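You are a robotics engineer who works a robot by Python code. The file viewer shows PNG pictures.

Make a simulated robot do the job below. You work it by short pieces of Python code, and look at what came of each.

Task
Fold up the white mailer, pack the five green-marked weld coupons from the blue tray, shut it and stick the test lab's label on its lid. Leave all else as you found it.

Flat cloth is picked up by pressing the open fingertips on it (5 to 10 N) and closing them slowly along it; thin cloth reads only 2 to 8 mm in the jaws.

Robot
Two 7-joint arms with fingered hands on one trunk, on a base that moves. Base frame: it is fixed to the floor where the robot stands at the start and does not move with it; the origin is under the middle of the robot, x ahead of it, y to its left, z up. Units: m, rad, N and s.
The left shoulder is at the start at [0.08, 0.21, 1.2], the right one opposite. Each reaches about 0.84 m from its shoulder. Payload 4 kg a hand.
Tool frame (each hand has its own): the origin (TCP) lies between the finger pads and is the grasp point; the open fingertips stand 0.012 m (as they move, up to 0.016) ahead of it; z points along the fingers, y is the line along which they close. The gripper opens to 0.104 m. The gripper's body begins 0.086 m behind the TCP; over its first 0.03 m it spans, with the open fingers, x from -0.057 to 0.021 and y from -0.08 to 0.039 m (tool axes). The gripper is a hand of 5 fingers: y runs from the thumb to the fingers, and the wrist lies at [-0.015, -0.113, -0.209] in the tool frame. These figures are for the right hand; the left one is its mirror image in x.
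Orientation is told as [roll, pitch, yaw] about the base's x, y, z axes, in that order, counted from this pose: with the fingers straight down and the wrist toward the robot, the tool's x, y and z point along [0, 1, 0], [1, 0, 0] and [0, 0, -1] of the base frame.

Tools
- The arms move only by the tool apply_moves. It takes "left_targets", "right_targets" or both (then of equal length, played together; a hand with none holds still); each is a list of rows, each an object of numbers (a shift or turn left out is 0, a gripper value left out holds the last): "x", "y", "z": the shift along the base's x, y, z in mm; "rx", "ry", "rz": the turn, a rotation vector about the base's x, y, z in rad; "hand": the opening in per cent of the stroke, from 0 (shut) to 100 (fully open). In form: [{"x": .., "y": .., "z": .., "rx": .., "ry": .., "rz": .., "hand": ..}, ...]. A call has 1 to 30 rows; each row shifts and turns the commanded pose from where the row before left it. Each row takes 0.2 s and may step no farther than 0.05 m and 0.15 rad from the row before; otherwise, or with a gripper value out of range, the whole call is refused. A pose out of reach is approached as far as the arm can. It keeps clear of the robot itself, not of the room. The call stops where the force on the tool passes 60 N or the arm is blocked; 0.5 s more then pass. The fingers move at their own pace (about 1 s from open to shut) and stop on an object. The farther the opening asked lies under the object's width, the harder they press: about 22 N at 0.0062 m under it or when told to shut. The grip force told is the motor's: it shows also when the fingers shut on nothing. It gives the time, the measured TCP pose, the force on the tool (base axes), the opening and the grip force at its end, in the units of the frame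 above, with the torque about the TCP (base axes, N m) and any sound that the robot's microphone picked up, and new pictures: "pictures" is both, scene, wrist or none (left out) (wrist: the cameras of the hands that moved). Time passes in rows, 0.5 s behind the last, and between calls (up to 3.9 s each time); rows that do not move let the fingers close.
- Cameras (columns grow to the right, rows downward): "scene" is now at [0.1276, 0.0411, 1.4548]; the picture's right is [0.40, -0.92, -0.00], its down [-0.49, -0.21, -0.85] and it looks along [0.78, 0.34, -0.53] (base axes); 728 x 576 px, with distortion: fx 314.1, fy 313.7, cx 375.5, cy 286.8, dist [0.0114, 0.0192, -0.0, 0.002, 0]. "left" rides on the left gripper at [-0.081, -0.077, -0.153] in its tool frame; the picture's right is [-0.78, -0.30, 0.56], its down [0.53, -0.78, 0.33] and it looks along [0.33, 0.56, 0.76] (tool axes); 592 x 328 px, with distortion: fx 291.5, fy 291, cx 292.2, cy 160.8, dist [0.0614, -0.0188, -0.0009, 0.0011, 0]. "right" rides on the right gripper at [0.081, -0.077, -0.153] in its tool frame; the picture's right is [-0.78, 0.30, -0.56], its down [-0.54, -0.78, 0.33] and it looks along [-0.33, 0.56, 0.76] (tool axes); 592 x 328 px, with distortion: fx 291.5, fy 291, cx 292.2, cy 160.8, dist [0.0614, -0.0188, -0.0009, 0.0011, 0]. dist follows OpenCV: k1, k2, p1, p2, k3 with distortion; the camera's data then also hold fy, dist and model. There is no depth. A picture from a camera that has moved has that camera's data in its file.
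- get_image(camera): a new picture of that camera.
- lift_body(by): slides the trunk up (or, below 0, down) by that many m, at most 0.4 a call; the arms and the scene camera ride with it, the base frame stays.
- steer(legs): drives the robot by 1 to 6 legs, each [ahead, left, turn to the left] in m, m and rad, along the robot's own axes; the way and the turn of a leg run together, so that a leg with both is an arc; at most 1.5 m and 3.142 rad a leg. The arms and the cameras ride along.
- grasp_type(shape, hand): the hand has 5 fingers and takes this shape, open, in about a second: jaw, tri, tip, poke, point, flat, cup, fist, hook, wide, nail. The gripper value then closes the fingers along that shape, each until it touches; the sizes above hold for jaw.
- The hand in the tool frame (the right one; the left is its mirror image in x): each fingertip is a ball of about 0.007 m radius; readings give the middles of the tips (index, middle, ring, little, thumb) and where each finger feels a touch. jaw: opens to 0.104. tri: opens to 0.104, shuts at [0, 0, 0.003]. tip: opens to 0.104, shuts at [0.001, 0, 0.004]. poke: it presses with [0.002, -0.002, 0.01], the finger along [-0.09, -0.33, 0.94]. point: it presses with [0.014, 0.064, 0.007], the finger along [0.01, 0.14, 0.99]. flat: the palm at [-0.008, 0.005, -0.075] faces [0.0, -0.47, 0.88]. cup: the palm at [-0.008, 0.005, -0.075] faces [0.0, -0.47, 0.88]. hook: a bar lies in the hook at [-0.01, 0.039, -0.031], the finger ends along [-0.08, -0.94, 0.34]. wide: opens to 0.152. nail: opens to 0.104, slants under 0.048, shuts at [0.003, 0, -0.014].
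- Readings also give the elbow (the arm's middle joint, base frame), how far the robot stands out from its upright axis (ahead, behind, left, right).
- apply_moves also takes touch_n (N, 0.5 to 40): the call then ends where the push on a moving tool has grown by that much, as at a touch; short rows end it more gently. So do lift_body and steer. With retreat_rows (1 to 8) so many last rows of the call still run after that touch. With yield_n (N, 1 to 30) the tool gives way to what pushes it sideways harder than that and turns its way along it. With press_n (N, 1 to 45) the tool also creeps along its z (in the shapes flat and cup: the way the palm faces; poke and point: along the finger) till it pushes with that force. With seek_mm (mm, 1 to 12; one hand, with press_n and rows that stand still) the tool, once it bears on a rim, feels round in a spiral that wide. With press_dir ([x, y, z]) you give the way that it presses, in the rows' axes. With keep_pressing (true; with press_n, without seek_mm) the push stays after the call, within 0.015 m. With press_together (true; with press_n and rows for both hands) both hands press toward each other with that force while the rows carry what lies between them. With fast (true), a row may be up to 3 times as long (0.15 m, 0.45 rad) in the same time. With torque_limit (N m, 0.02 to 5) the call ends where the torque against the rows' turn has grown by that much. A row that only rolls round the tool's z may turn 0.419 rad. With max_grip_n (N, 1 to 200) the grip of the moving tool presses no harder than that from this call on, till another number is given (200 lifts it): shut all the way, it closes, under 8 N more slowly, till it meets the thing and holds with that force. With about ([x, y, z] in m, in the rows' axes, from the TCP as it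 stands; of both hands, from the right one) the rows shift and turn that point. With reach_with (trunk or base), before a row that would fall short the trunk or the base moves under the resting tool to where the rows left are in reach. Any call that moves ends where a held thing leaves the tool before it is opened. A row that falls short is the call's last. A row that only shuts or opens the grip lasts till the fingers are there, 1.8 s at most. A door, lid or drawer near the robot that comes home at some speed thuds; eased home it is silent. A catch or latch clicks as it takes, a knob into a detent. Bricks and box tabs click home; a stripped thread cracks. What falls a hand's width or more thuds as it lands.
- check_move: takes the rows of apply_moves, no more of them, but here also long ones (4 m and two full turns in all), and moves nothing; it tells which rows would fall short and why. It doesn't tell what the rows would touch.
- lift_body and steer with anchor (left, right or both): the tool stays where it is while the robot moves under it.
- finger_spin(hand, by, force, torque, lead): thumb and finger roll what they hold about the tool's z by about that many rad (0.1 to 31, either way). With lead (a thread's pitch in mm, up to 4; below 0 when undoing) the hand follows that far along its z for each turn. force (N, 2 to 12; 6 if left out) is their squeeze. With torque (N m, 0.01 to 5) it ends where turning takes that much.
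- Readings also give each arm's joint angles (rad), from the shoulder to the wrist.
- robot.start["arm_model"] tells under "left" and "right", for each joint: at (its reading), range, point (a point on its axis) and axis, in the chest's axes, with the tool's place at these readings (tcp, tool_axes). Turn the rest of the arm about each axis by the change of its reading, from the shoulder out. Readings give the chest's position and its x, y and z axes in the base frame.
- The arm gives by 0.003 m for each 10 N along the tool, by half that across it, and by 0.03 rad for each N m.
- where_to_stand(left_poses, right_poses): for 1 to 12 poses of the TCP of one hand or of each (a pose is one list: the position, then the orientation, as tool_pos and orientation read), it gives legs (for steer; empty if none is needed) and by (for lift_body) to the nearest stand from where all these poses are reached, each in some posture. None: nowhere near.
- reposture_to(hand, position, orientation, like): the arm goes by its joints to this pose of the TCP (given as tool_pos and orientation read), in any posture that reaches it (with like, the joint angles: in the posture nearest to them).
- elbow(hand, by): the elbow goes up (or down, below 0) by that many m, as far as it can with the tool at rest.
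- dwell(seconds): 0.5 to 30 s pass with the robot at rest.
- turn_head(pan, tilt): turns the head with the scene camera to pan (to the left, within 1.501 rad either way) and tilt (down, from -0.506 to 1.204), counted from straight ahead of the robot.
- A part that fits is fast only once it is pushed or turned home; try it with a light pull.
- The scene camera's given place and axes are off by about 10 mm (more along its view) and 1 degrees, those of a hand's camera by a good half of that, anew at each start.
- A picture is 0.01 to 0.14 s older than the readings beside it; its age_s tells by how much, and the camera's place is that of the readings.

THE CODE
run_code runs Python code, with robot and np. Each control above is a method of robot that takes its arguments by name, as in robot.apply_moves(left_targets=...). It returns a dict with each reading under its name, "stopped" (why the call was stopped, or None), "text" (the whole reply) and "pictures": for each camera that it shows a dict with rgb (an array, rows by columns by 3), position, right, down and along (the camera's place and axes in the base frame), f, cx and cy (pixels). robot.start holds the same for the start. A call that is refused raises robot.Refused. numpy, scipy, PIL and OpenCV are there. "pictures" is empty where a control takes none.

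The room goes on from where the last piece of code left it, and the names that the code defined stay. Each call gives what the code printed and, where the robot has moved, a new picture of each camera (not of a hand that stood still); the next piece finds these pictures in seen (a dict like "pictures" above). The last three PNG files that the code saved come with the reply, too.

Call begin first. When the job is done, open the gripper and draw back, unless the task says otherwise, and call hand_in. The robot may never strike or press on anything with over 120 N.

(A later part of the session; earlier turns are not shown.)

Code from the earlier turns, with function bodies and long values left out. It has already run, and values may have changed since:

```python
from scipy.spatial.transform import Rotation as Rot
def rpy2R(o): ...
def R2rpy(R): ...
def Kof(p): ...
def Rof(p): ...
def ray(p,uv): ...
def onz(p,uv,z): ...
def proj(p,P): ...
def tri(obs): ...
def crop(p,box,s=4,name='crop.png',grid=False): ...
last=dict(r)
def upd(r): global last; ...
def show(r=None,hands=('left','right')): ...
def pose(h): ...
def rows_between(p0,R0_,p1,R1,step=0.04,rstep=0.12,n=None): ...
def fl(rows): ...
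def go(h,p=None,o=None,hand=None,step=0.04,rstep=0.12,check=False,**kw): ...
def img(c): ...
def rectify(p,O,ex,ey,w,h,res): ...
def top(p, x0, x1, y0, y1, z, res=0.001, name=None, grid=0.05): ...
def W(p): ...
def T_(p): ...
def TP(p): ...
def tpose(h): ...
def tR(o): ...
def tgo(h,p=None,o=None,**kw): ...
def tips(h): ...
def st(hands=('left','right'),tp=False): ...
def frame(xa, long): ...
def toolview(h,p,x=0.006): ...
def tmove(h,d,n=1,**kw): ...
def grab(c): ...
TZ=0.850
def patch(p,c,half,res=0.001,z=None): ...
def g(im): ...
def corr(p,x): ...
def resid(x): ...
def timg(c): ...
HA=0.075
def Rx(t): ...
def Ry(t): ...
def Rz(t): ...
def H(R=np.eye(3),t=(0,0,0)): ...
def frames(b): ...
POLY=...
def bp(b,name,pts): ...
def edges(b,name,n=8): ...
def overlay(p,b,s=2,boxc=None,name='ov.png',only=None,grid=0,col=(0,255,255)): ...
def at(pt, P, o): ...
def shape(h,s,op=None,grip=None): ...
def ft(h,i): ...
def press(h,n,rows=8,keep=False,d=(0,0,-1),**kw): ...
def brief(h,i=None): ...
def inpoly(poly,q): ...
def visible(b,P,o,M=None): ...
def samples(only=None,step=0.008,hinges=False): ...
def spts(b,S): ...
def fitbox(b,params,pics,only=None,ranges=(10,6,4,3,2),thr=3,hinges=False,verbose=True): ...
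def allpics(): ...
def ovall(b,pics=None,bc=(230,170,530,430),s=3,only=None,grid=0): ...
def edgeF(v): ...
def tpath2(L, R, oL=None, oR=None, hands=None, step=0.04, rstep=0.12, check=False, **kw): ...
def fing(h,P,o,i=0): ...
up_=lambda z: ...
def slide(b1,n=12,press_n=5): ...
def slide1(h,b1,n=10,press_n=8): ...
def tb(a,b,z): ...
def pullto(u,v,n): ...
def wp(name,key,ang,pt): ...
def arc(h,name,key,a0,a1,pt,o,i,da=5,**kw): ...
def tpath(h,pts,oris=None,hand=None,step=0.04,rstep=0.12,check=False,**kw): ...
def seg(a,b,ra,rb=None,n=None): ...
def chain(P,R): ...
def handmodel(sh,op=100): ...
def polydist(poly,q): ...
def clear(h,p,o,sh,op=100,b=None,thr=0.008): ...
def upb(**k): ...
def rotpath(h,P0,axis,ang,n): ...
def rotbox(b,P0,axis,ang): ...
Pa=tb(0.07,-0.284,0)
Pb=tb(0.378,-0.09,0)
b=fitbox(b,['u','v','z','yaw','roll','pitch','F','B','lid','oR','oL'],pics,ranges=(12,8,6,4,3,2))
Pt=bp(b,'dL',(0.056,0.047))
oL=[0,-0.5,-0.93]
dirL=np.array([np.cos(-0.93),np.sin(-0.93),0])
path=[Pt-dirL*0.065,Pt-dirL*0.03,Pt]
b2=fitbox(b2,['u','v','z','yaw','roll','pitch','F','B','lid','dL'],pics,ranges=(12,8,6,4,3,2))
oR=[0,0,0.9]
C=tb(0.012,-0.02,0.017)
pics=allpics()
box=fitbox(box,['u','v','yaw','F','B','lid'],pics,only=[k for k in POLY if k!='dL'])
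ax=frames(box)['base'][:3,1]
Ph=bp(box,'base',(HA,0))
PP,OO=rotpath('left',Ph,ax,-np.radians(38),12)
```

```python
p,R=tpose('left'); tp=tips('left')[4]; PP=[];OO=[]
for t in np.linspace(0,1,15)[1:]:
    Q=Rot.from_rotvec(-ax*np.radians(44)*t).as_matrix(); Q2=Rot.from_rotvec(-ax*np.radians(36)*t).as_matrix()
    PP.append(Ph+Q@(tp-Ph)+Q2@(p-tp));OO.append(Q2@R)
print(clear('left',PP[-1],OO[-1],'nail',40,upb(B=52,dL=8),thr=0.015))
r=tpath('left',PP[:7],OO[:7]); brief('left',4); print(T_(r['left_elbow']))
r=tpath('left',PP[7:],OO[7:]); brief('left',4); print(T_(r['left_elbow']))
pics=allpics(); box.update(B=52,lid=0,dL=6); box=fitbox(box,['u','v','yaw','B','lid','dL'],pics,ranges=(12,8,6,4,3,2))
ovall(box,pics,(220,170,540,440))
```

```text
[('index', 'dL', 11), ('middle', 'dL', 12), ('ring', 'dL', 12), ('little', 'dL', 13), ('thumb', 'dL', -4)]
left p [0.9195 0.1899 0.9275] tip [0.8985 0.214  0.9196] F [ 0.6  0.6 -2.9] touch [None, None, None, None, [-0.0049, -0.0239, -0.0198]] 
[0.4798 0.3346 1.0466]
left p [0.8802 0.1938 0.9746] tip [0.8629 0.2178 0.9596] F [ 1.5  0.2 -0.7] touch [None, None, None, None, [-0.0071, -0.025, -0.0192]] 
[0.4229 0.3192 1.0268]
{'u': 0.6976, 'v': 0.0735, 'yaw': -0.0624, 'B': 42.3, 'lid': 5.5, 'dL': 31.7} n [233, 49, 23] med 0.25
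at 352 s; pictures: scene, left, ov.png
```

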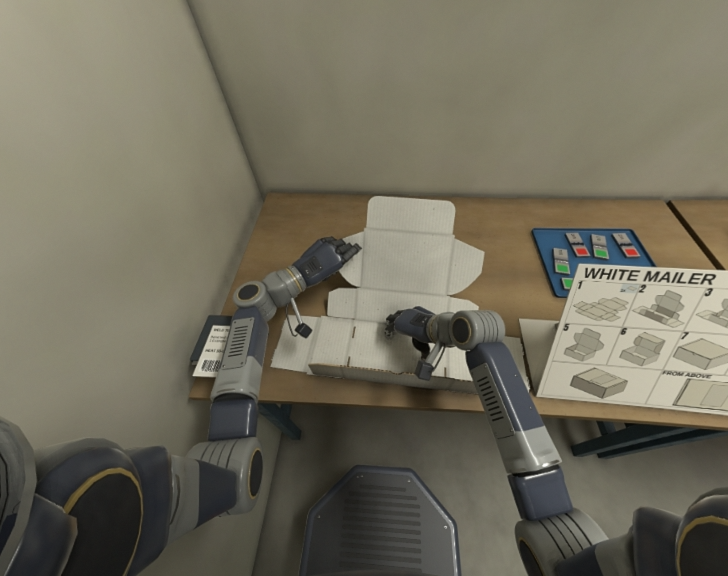

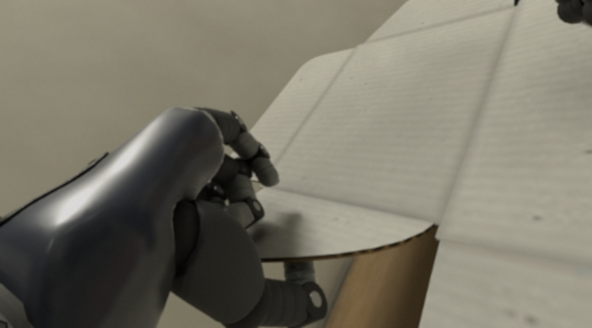

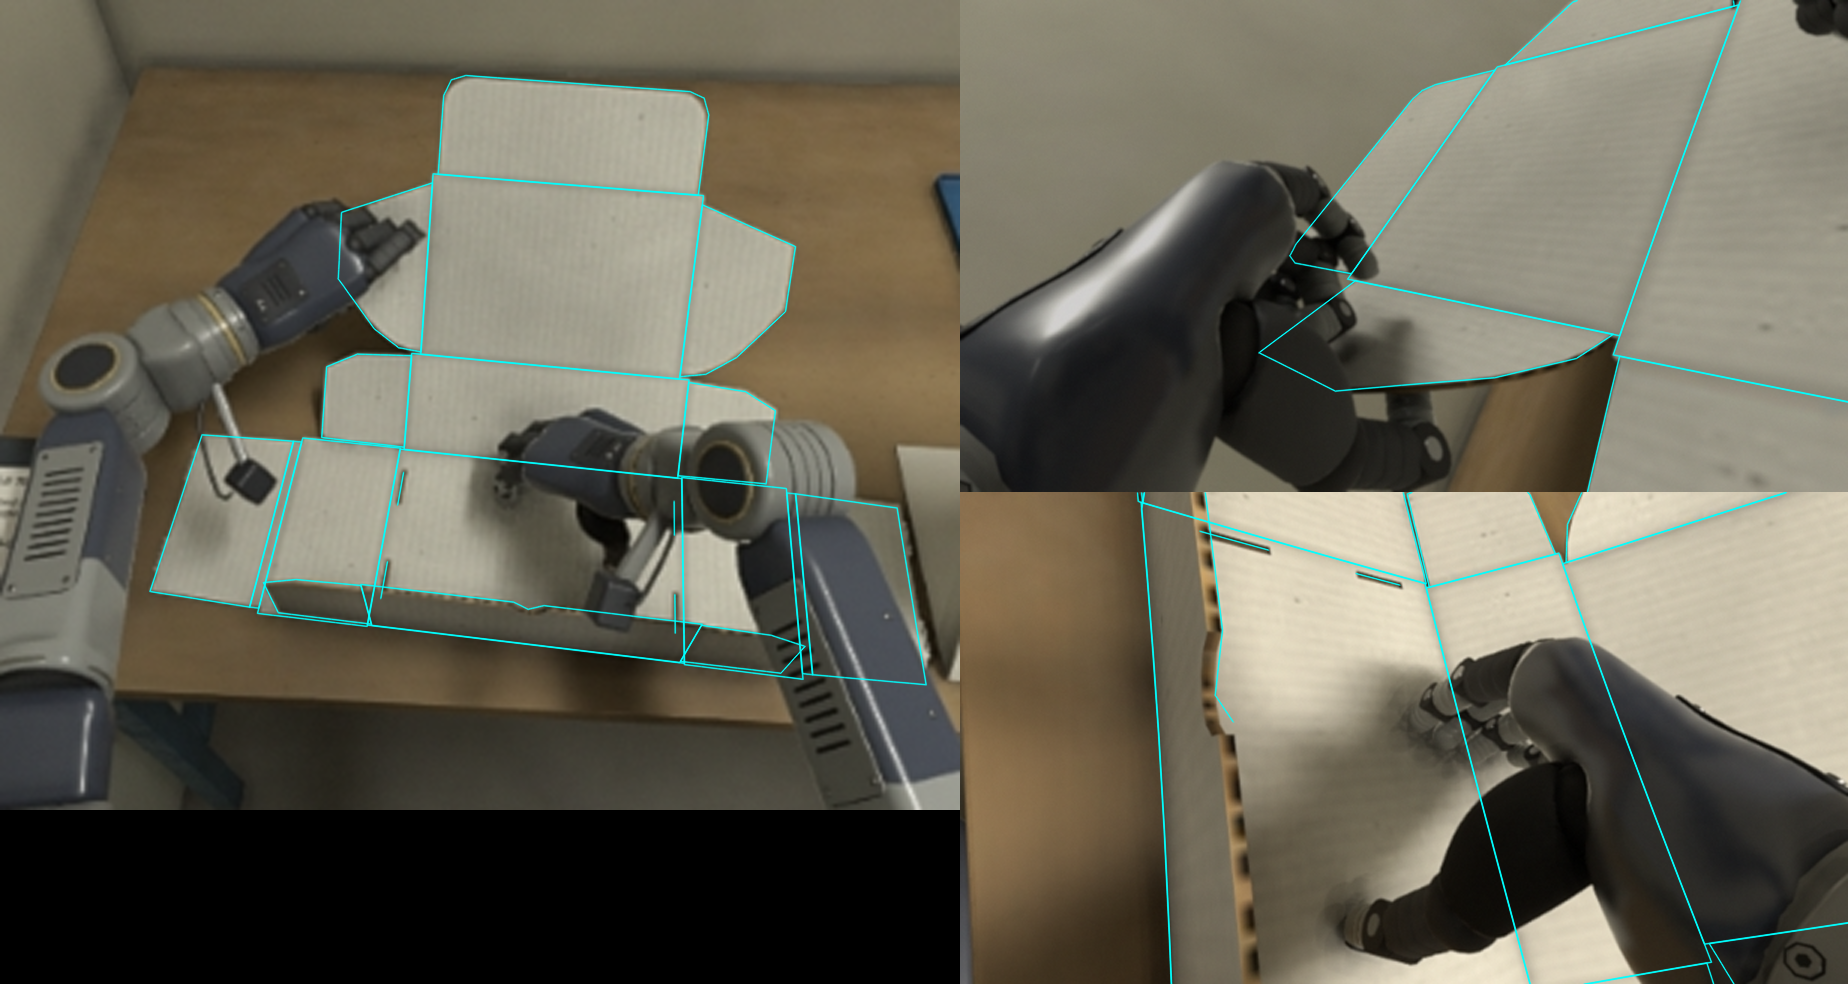

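```python
r=tpath('left',PP[1:13][::-1],OO[1:13][::-1]); brief('left',4)
r=tmove('left',-dirL*0.06,4)
r=tgo('left',[0.84,0.30,1.04],[0,0,0])
pics=allpics(); box.update(B=20,lid=0,dL=10); box=fitbox(box,['u','v','yaw','B','lid','dL','tuck'],pics,ranges=(12,8,6,4,3,2))
ovall(box,pics,(220,170,540,440))
```

```text
left p [0.9364 0.1906 0.8872] tip [0.9165 0.2167 0.8849] F [-0.2 -0.   0.7] touch None 
{'u': 0.6973, 'v': 0.0736, 'yaw': -0.0622, 'B': 14.7, 'lid': -2.3, 'dL': 12.0, 'tuck': 0.9} n [242, 57, 77] med 0.29
at 359 s; pictures: scene, left, ov.png
```

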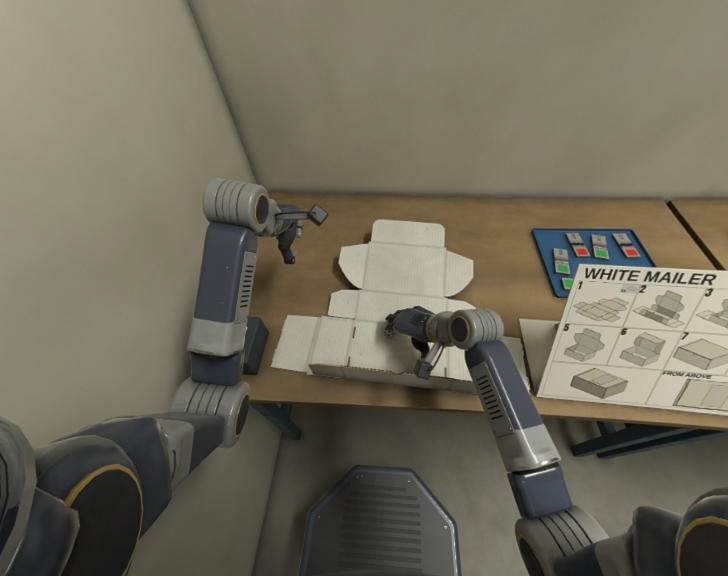

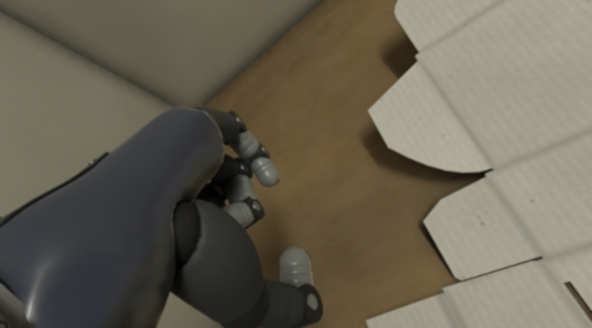

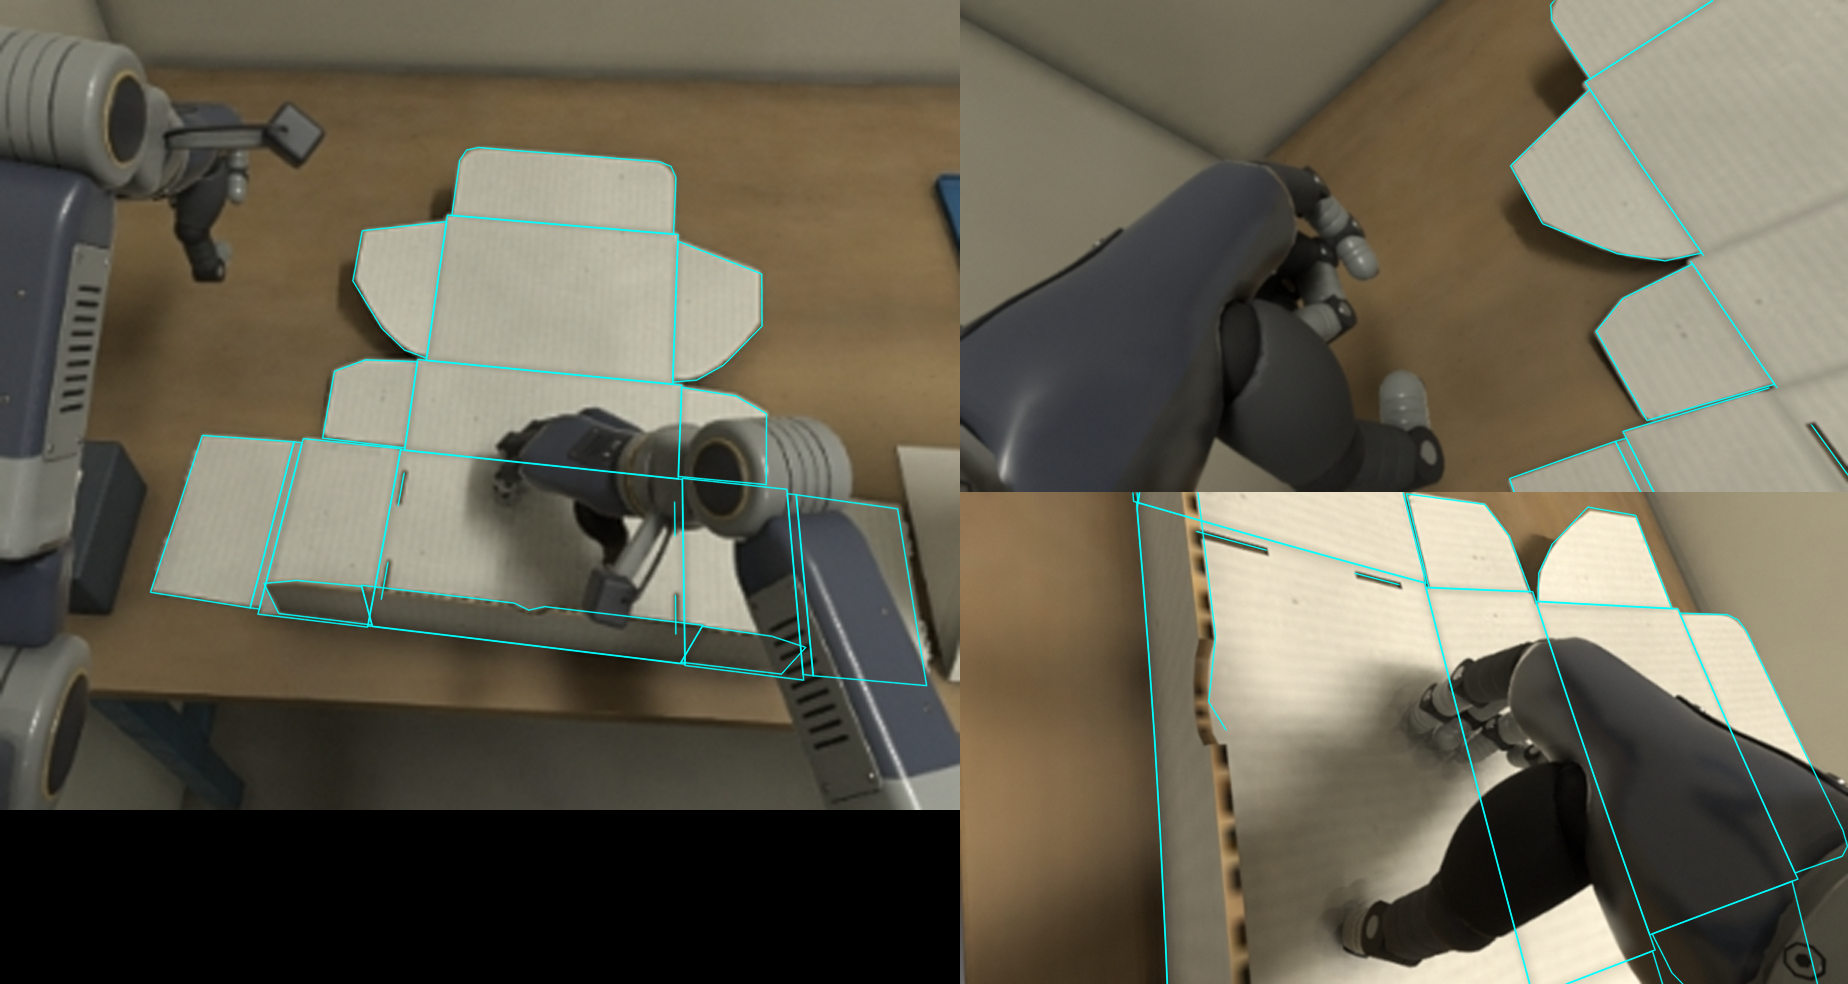

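```python
r=tmove('right',[0,0,0.12],5)
shape('right','jaw',100)
oR=[0,0,box['yaw']]
C=tb(-0.077,-0.045,0.016)
print(clear('right',C,oR,'jaw',100,thr=0.012),clear('right',C,oR,'jaw',100,upb(B=123,lid=10),thr=0.012))
r=tgo('right',C+up_(0.11),oR)
r=upd(robot.lift_body(by=-0.04))
pics=allpics(); box=fitbox(box,['u','v','yaw','B','lid','dL'],pics)
def hookpose(B,lid=None,out=0,dz=0):
    b=upb(B=B,lid=box['lid'] if lid is None else lid,dL=box['dL'])
    o=[0,np.interp(B,[15,60,120],[0.17,0.0,-0.35]),box['yaw']]
    P=bp(b,'dL',(0.118+out,0.026,-0.0095+dz))
    return fing('left',P,o,0),o,b
for B in (15,40,70,100,120):
    p,o,b=hookpose(B,np.interp(B,[15,40],[-2,8])); print(B,p,clear('left',p,o,'nail',40,b))
p1,o1,_=hookpose(box['B'],out=0.028,dz=0.04); p2,_,_=hookpose(box['B'],out=0.028,dz=-0.002); p3,_,_=hookpose(box['B'],dz=-0.002)
print([clear('left',p,o1,'nail',40) for p in (p1,p2,p3)])
print(tpath('left',[p1,p2,p3]+[hookpose(B,8)[0] for B in (40,70,100,120)],[o1]*3+[hookpose(B)[1] for B in (40,70,100,120)],check=True,step=0.2,rstep=1)[:600])
```

```text
[('palm', 'F', 10), ('index', 'base', 2), ('index', 'table', 5), ('middle', 'base', 2), ('middle', 'table', 5), ('ring', 'base', 6), ('ring', 'table', 9)] [('palm', 'F', 10), ('index', 'base', 2), ('index', 'table', 5), ('middle', 'base', 2), ('middle', 'table', 5), ('ring', 'base', 6), ('ring', 'table', 9)]
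{'u': 0.7005, 'v': 0.0709, 'yaw': -0.0552, 'B': 0.9, 'lid': -1.4, 'dL': 11.3} n [219, 55, 52] med 0.47
15 [0.9469 0.1919 0.8866] [('index', 'dL', 0), ('middle', 'dL', -4), ('ring', 'dL', 0), ('little', 'dL', 5), ('thumb', 'dL', 4)]
40 [0.898  0.1947 0.9774] [('index', 'dL', 1), ('middle', 'dL', -3), ('ring', 'dL', 5)]
70 [0.8121 0.1994 1.0274] [('index', 'dL', 1), ('middle', 'dL', 0)]
100 [0.7125 0.2049 1.0255] [('index', 'dL', 1), ('middle', 'dL', 2)]
120 [0.6517 0.2083 0.9953] [('index', 'dL', 2), ('middle', 'dL', 5)]
[[], [('index', 'table', -7), ('middle', 'dL', -2), ('middle', 'table', 6), ('ring', 'dL', 3), ('thumb', 'dL', -7), ('thumb', 'table', -1)], [('index', 'dL', -1), ('index', 'table', -7), ('middle', 'dL', -5), ('middle', 'table', 7), ('ring', 'dL', -2), ('little', 'dL', 1), ('thumb', 'dL', -7), ('thumb', 'table', -1)]]
every row is in reach
left fingertips at the last pose, as now bent (base frame): [[0.696, 0.102, 1.019], [0.658, 0.12, 1.039], [0.656, 0.137, 1.045], [0.654, 0.148, 1.05], [0.644, 0.113, 1.0]]
at 370 s; pictures: scene, right, left
```

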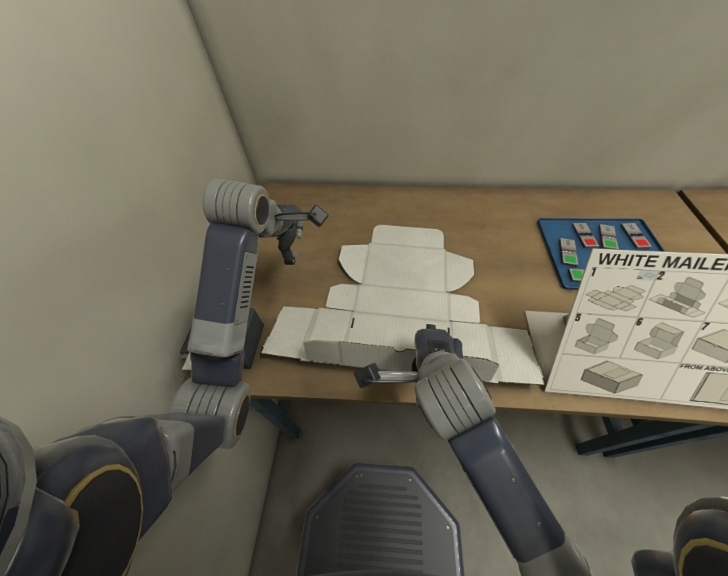

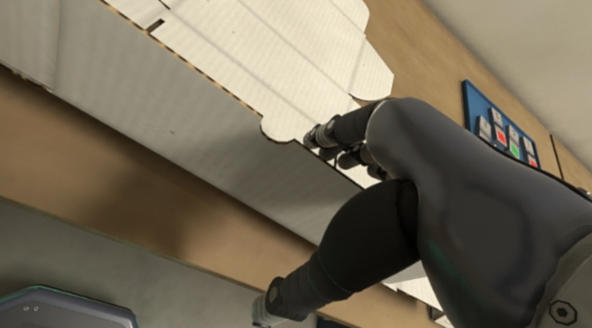

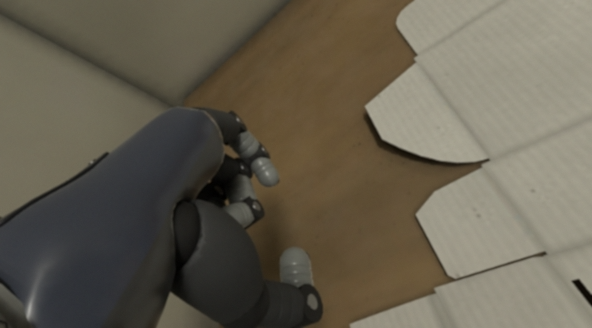

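```python
r=tgo('right',C+up_(0.03),oR,step=0.01); brief('right',1)
r=tgo('right',C+up_(0.004),oR,step=0.006); brief('right',1)
r=press('right',20,12,keep=True); st(('right',),True)
pics=allpics(); box.update(B=14,lid=-2,u=0.698,v=0.073,yaw=-0.06); box=fitbox(box,['u','v','yaw','B','lid','dL','F'],pics,ranges=(12,8,6,4,3,2))
ovall(box,pics,(220,170,560,440))
```

```text
right p [0.618  0.0349 0.895 ] tip [0.6762 0.0203 0.8911] F [1.3 0.5 0.2] touch None 
right p [0.6179 0.0345 0.8716] tip [0.6761 0.0198 0.8678] F [1.1 0.1 0.3] touch None 
t 375.1 stopped None
right jaw p [0.62   0.0348 0.8617] o [-0.006 -0.051 -0.059] F [-6.1 -0.6 18.8] w 0.0986 g 0.1 q [0.044, -0.346, -0.672, 1.986, -0.644, -1.152, 0.686] elb [ 0.248 -0.127  1.001]
[[ 0.6784  0.038   0.8615]
 [ 0.6775  0.0189  0.8605]
 [ 0.678   0.0032  0.8637]
 [ 0.6704 -0.0097  0.8821]
 [ 0.5601  0.0387  0.8572]]
   left_mean force : [-0.07, 0.15, -0.1]
   right_mean force : [-4.28, 0.93, 15.26]
   right_still pressing with : 20
   right_touch : [None, [-0.008, 0.0608, 0.0116], None, None, None]
   right joints allow a turn about the tool's z of : [0.873, -4.712]
{'u': 0.6986, 'v': 0.0726, 'yaw': -0.0591, 'B': 14.7, 'lid': -3.4, 'dL': 12.0, 'F': 87.8} n [255, 54, 47] med 0.28
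at 375 s; pictures: scene, right, ov.png
```

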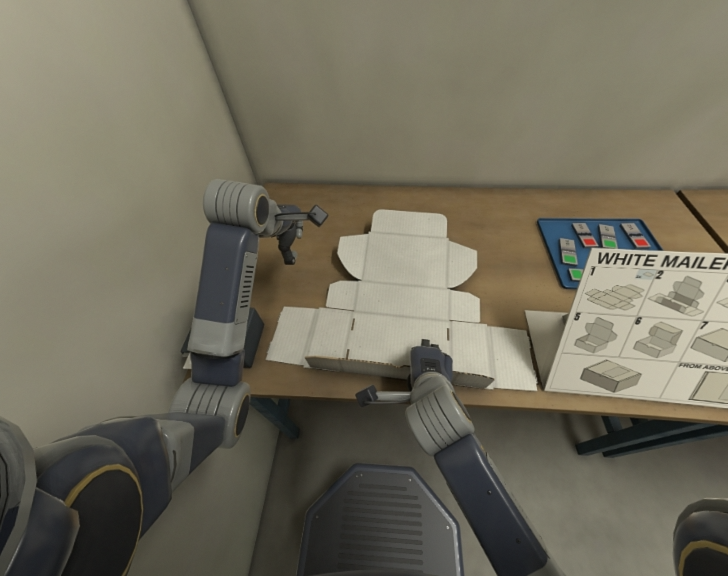

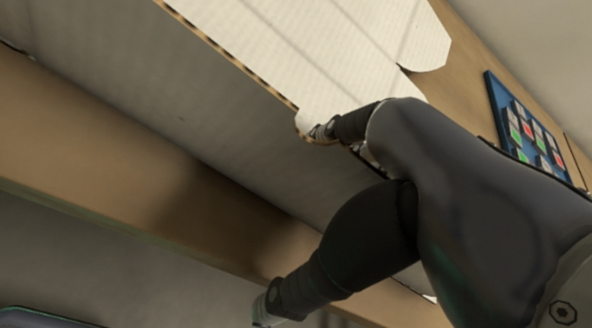

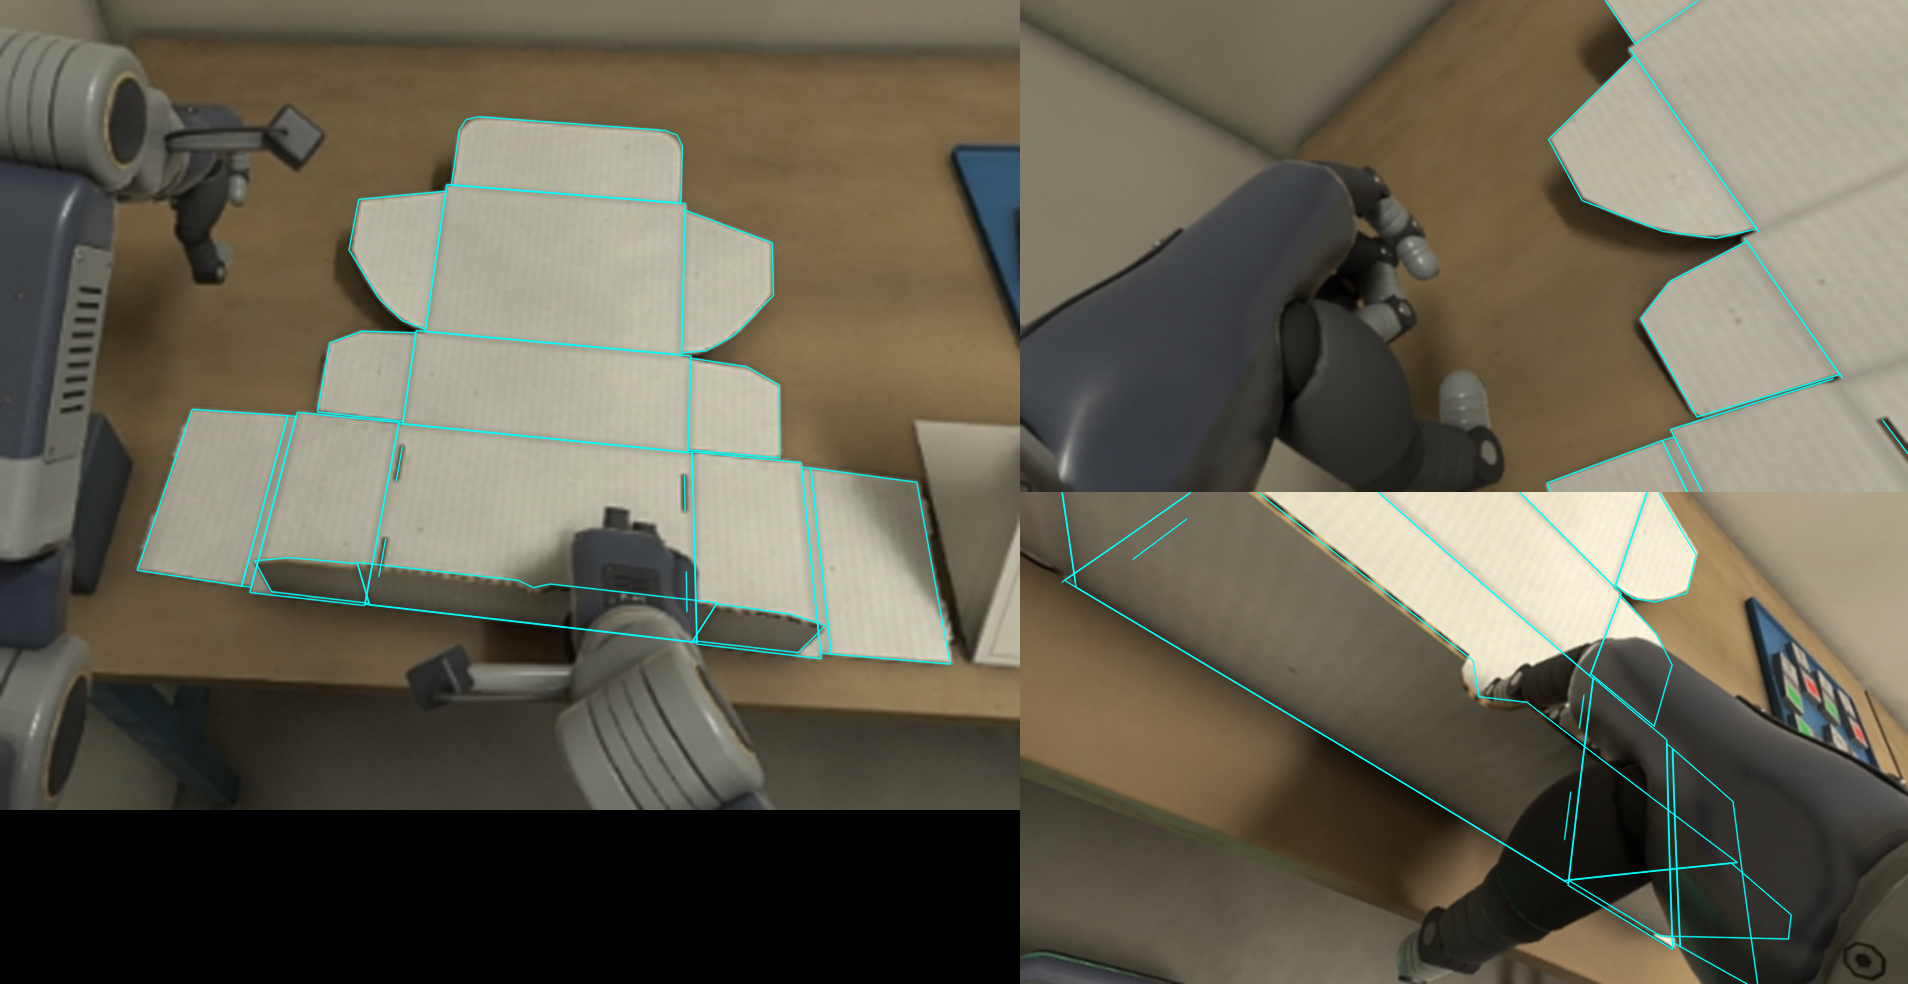

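```python
shape('left','nail',45); print(last['left_fingertips'])
def hookpose(B,lid=None,out=0,dz=0,dL=None):
    b=upb(B=B,lid=box['lid'] if lid is None else lid,dL=box['dL'] if dL is None else dL)
    o=[0,np.interp(B,[15,60,120],[0.17,0.0,-0.35]),box['yaw']]
    P=bp(b,'dL',(0.118+out,0.026,-0.0095+dz))
    return fing('left',P,o,0),o,b
p1,o1,_=hookpose(box['B'],out=0.028,dz=0.04); p2,_,_=hookpose(box['B'],out=0.028,dz=-0.002); p3,_,_=hookpose(box['B'],dz=-0.001)
r=tpath('left',[p1+up_(0.03)],[o1]); r=tpath('left',[p1,p2],[o1]*2,step=0.012); brief('left',0)
r=tpath('left',[p3],[o1],step=0.006); brief('left',0)
Bs=np.linspace(box['B'],60,13)[1:]
HP=[hookpose(B,np.interp(B,[15,35],[-3,6]),dL=np.interp(B,[15,35],[12,17])) for B in Bs]
r=tpath('left',[x[0] for x in HP[:5]],[x[1] for x in HP[:5]]); brief('left',0)
a=timg('left'); crop(a,(150,60,450,328),3,'a.png')
r=tpath('left',[x[0] for x in HP[5:]],[x[1] for x in HP[5:]]); brief('left',0)
pics=allpics(); b=upb(B=58,lid=6,dL=17); b=fitbox(b,['u','v','yaw','B','lid','dL'],pics,ranges=(12,8,6,4,3,2))
ovall(b,pics,(220,140,560,440))
```

```text
[[-0.0005, 0.0302, -0.0146], [0.0092, -0.004, -0.0464], [0.0253, -0.0066, -0.0546], [0.0367, -0.009, -0.0615], [-0.0013, -0.0307, -0.014]]
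left p [0.9697 0.1896 0.8823] tip [1.0019 0.187  0.8916] F [-0.6  0.7  0. ] touch None 
left p [0.9469 0.1948 0.8848] tip [0.9812 0.1919 0.8923] F [6.  2.7 1.7] touch [[-0.0013, 0.035, -0.0201], [0.0103, 0.0311, -0.0216], None, None, None] 
left p [0.9044 0.1933 0.9622] tip [0.9371 0.1907 0.9721] F [6.2 3.4 2.9] touch [[-0.0011, 0.0299, -0.0162], [0.0089, 0.0302, -0.023], None, None, None] 
left p [0.8404 0.1976 1.0151] tip [0.87   0.1944 1.0297] F [4.5 2.2 5.3] touch [[-0.0022, 0.0261, -0.0156], [0.0085, 0.0244, -0.0229], None, None, None] 
{'u': 0.6963, 'v': 0.0701, 'yaw': -0.0283, 'B': 53.5, 'lid': 16.4, 'dL': 4.5} n [242, 40, 41] med 0.45
at 386 s; pictures: scene, left, a.png, ov.png
```

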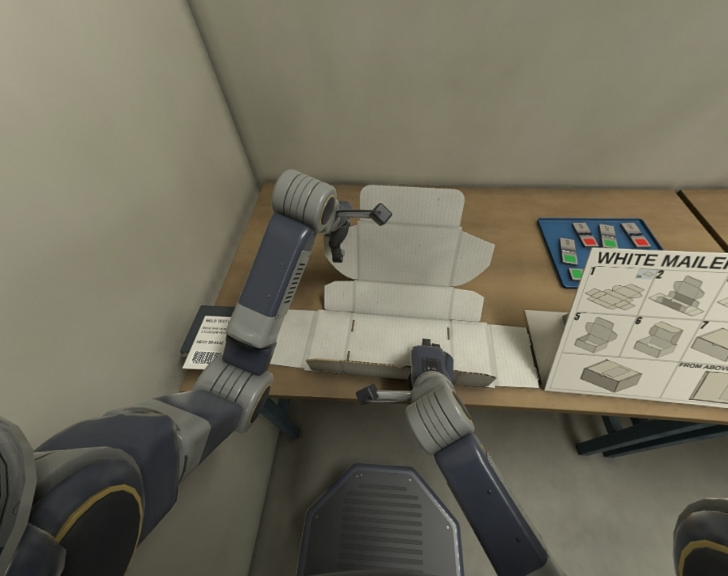

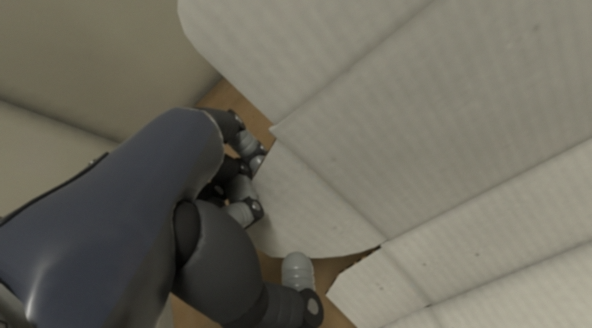

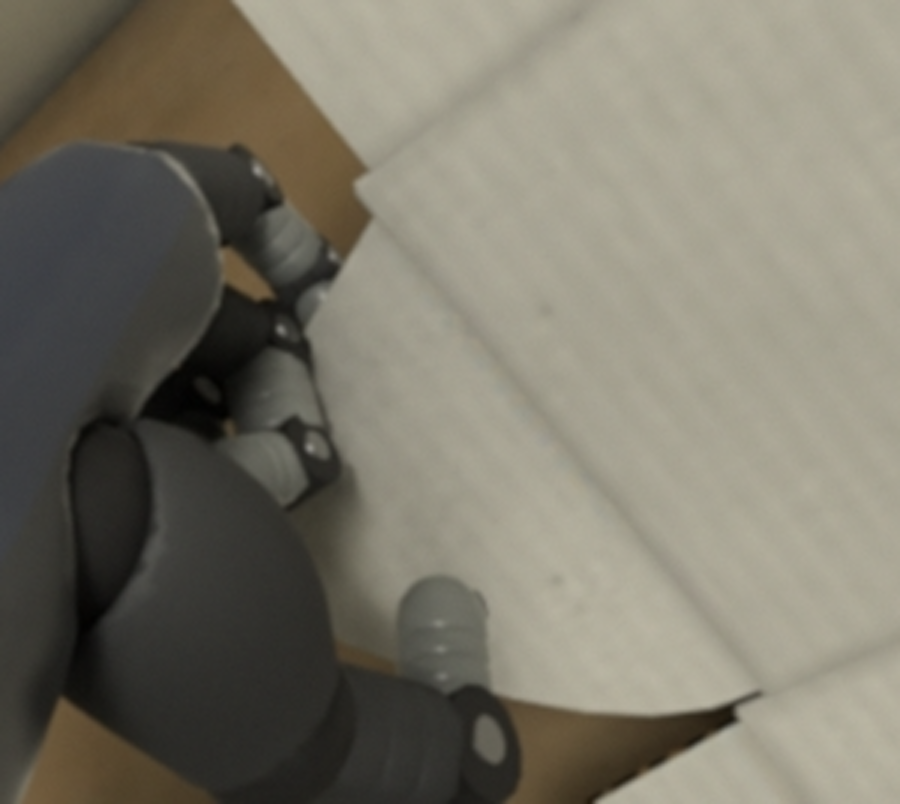

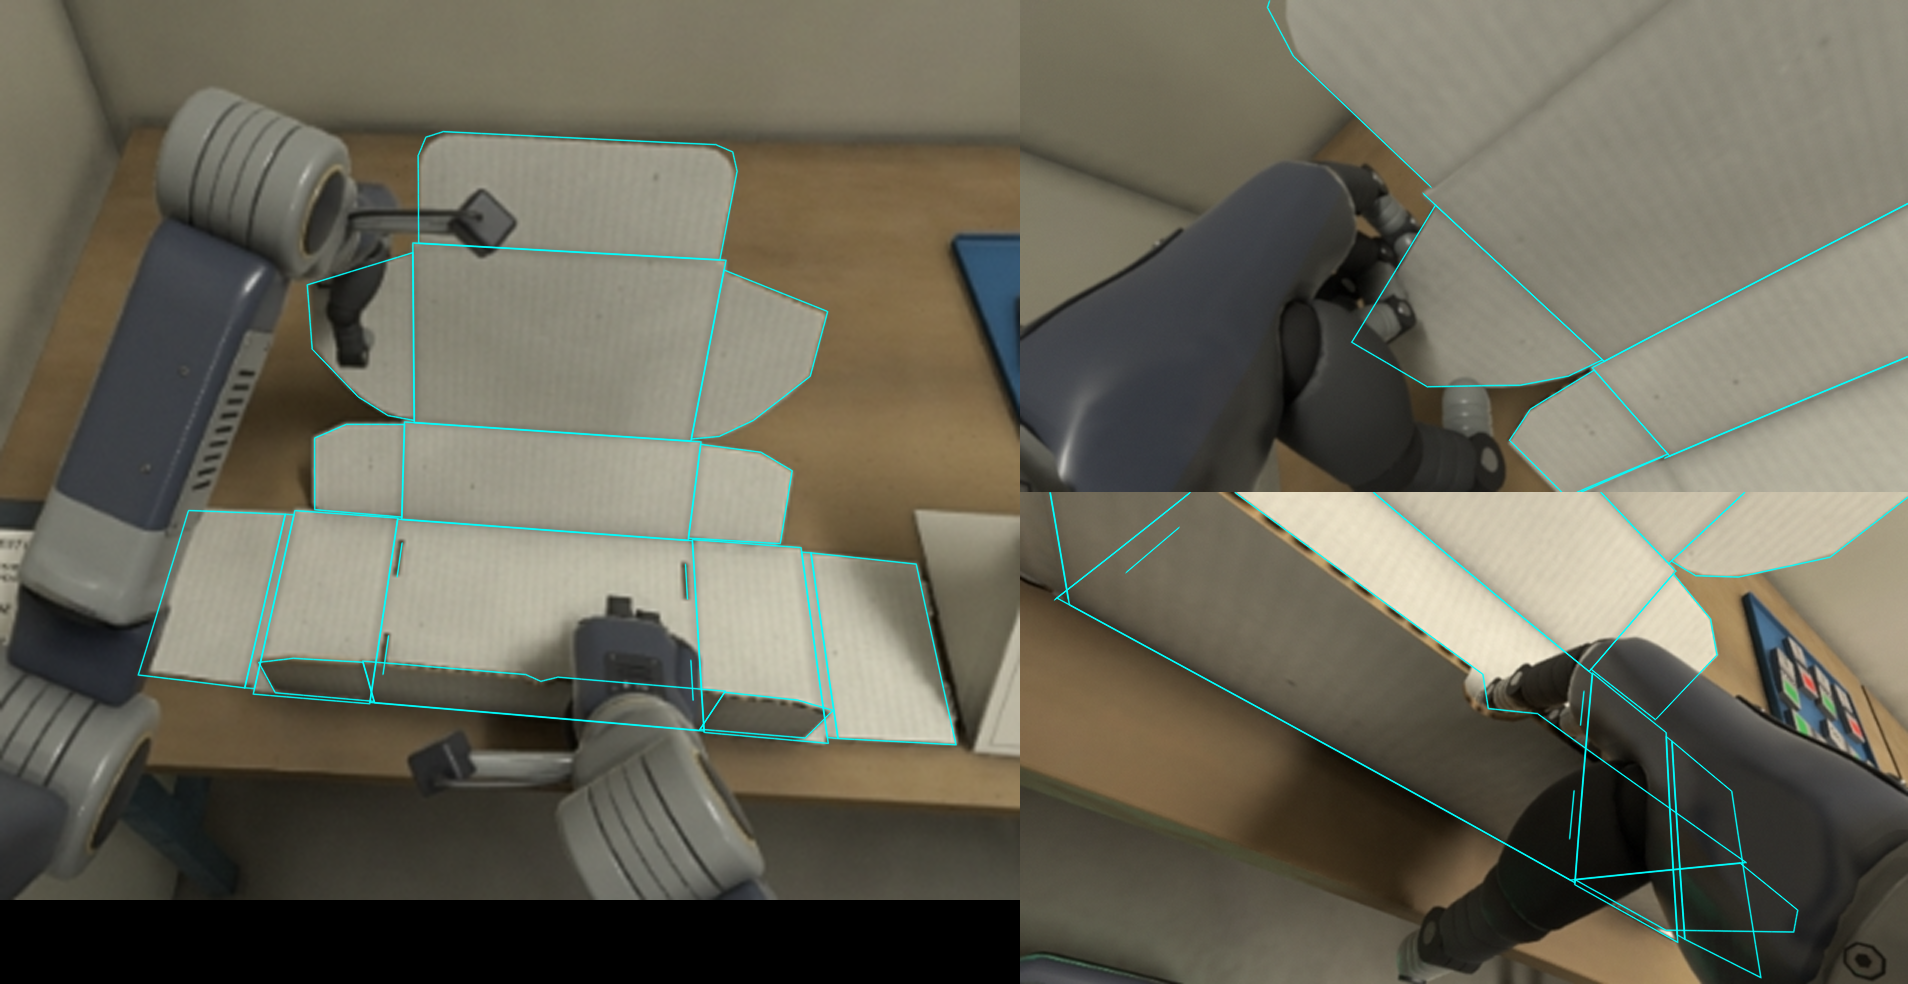

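```python
box.update(u=b['u'],v=b['v'],yaw=b['yaw'])
r=tmove('left',np.array([0.34,0.3,0.94])*0.004,2); r=upd(robot.dwell(seconds=1)); brief('left',0); print(T_(r['left_mean force']))
pics=allpics(); b=fitbox(b,['u','v','yaw','B','lid','dL'],pics,ranges=(8,6,4,3,2))
crop(pics[1],(150,60,450,328),3,'a.png')
```

```text
left p [0.8387 0.1974 1.0156] tip [0.8677 0.1947 1.0297] F [2.4 1.1 1.9] touch [[-0.0024, 0.0248, -0.0154], [0.0088, 0.0205, -0.0232], None, None, None] 
[2.1299 1.2795 2.1   ]
{'u': 0.6964, 'v': 0.0699, 'yaw': -0.0296, 'B': 52.0, 'lid': 17.7, 'dL': 11.1} n [254, 41, 41] med 0.49
at 388 s; pictures: scene, a.png
```

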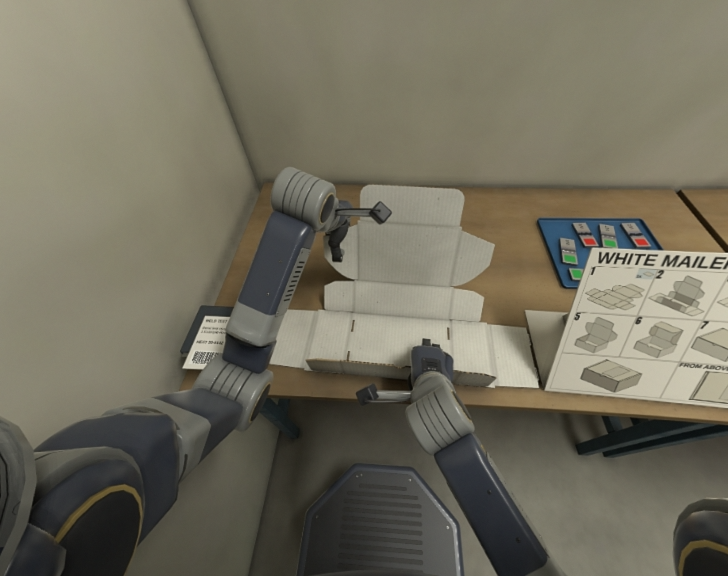

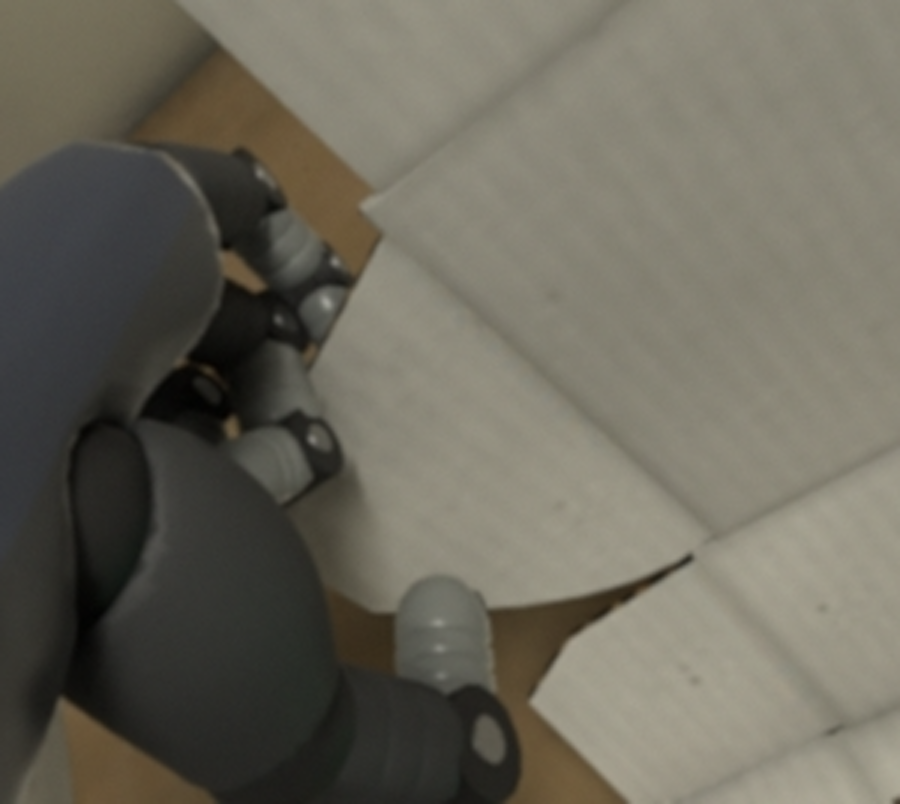

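```python
ax=frames(box)['base'][:3,1]; Ph=bp(box,'base',(HA,0))
p,R=tpose('left'); tp=tips('left')[0]; PP=[]
for t in np.linspace(0,1,9)[1:]:
    Q=Rot.from_rotvec(ax*np.radians(34)*t).as_matrix(); PP.append(Ph+Q@(tp-Ph)*(1+0.03*t)+(p-tp))
r=tpath('left',PP); brief('left',0)
r=tmove('left',[0.02,0.005,0.012],3); brief('left',0)
r=tmove('left',[0,0.02,0.06],3); brief('left',0)
r=tgo('left',[0.80,0.33,1.08],[0,0,-0.3])
pics=allpics(); box.update(B=28,lid=2,dL=10); box=fitbox(box,['u','v','yaw','B','lid','dL','F'],pics,ranges=(12,8,6,4,3,2))
ovall(box,pics,(220,140,560,440))
```

```text
left p [0.9267 0.1962 0.9377] tip [0.9578 0.1937 0.9512] F [ 2.4 -0.7  0.6] touch [[-0.0019, 0.028, -0.0203], [0.0096, 0.0252, -0.0217], None, None, None] 
left p [0.9484 0.2026 0.9479] tip [0.9787 0.1996 0.9618] F [0.2 0.8 1.2] touch None 
left p [0.9482 0.2226 1.0091] tip [0.9786 0.2197 1.023 ] F [-0.4 -0.3 -0.7] touch None 
err left [-0.0036  0.0012 -0.0044]
{'u': 0.6979, 'v': 0.0711, 'yaw': -0.0337, 'B': 26.5, 'lid': 1.1, 'dL': 13.6, 'F': 86.6} n [256, 64, 44] med 0.25
at 395 s; pictures: scene, left, ov.png
```

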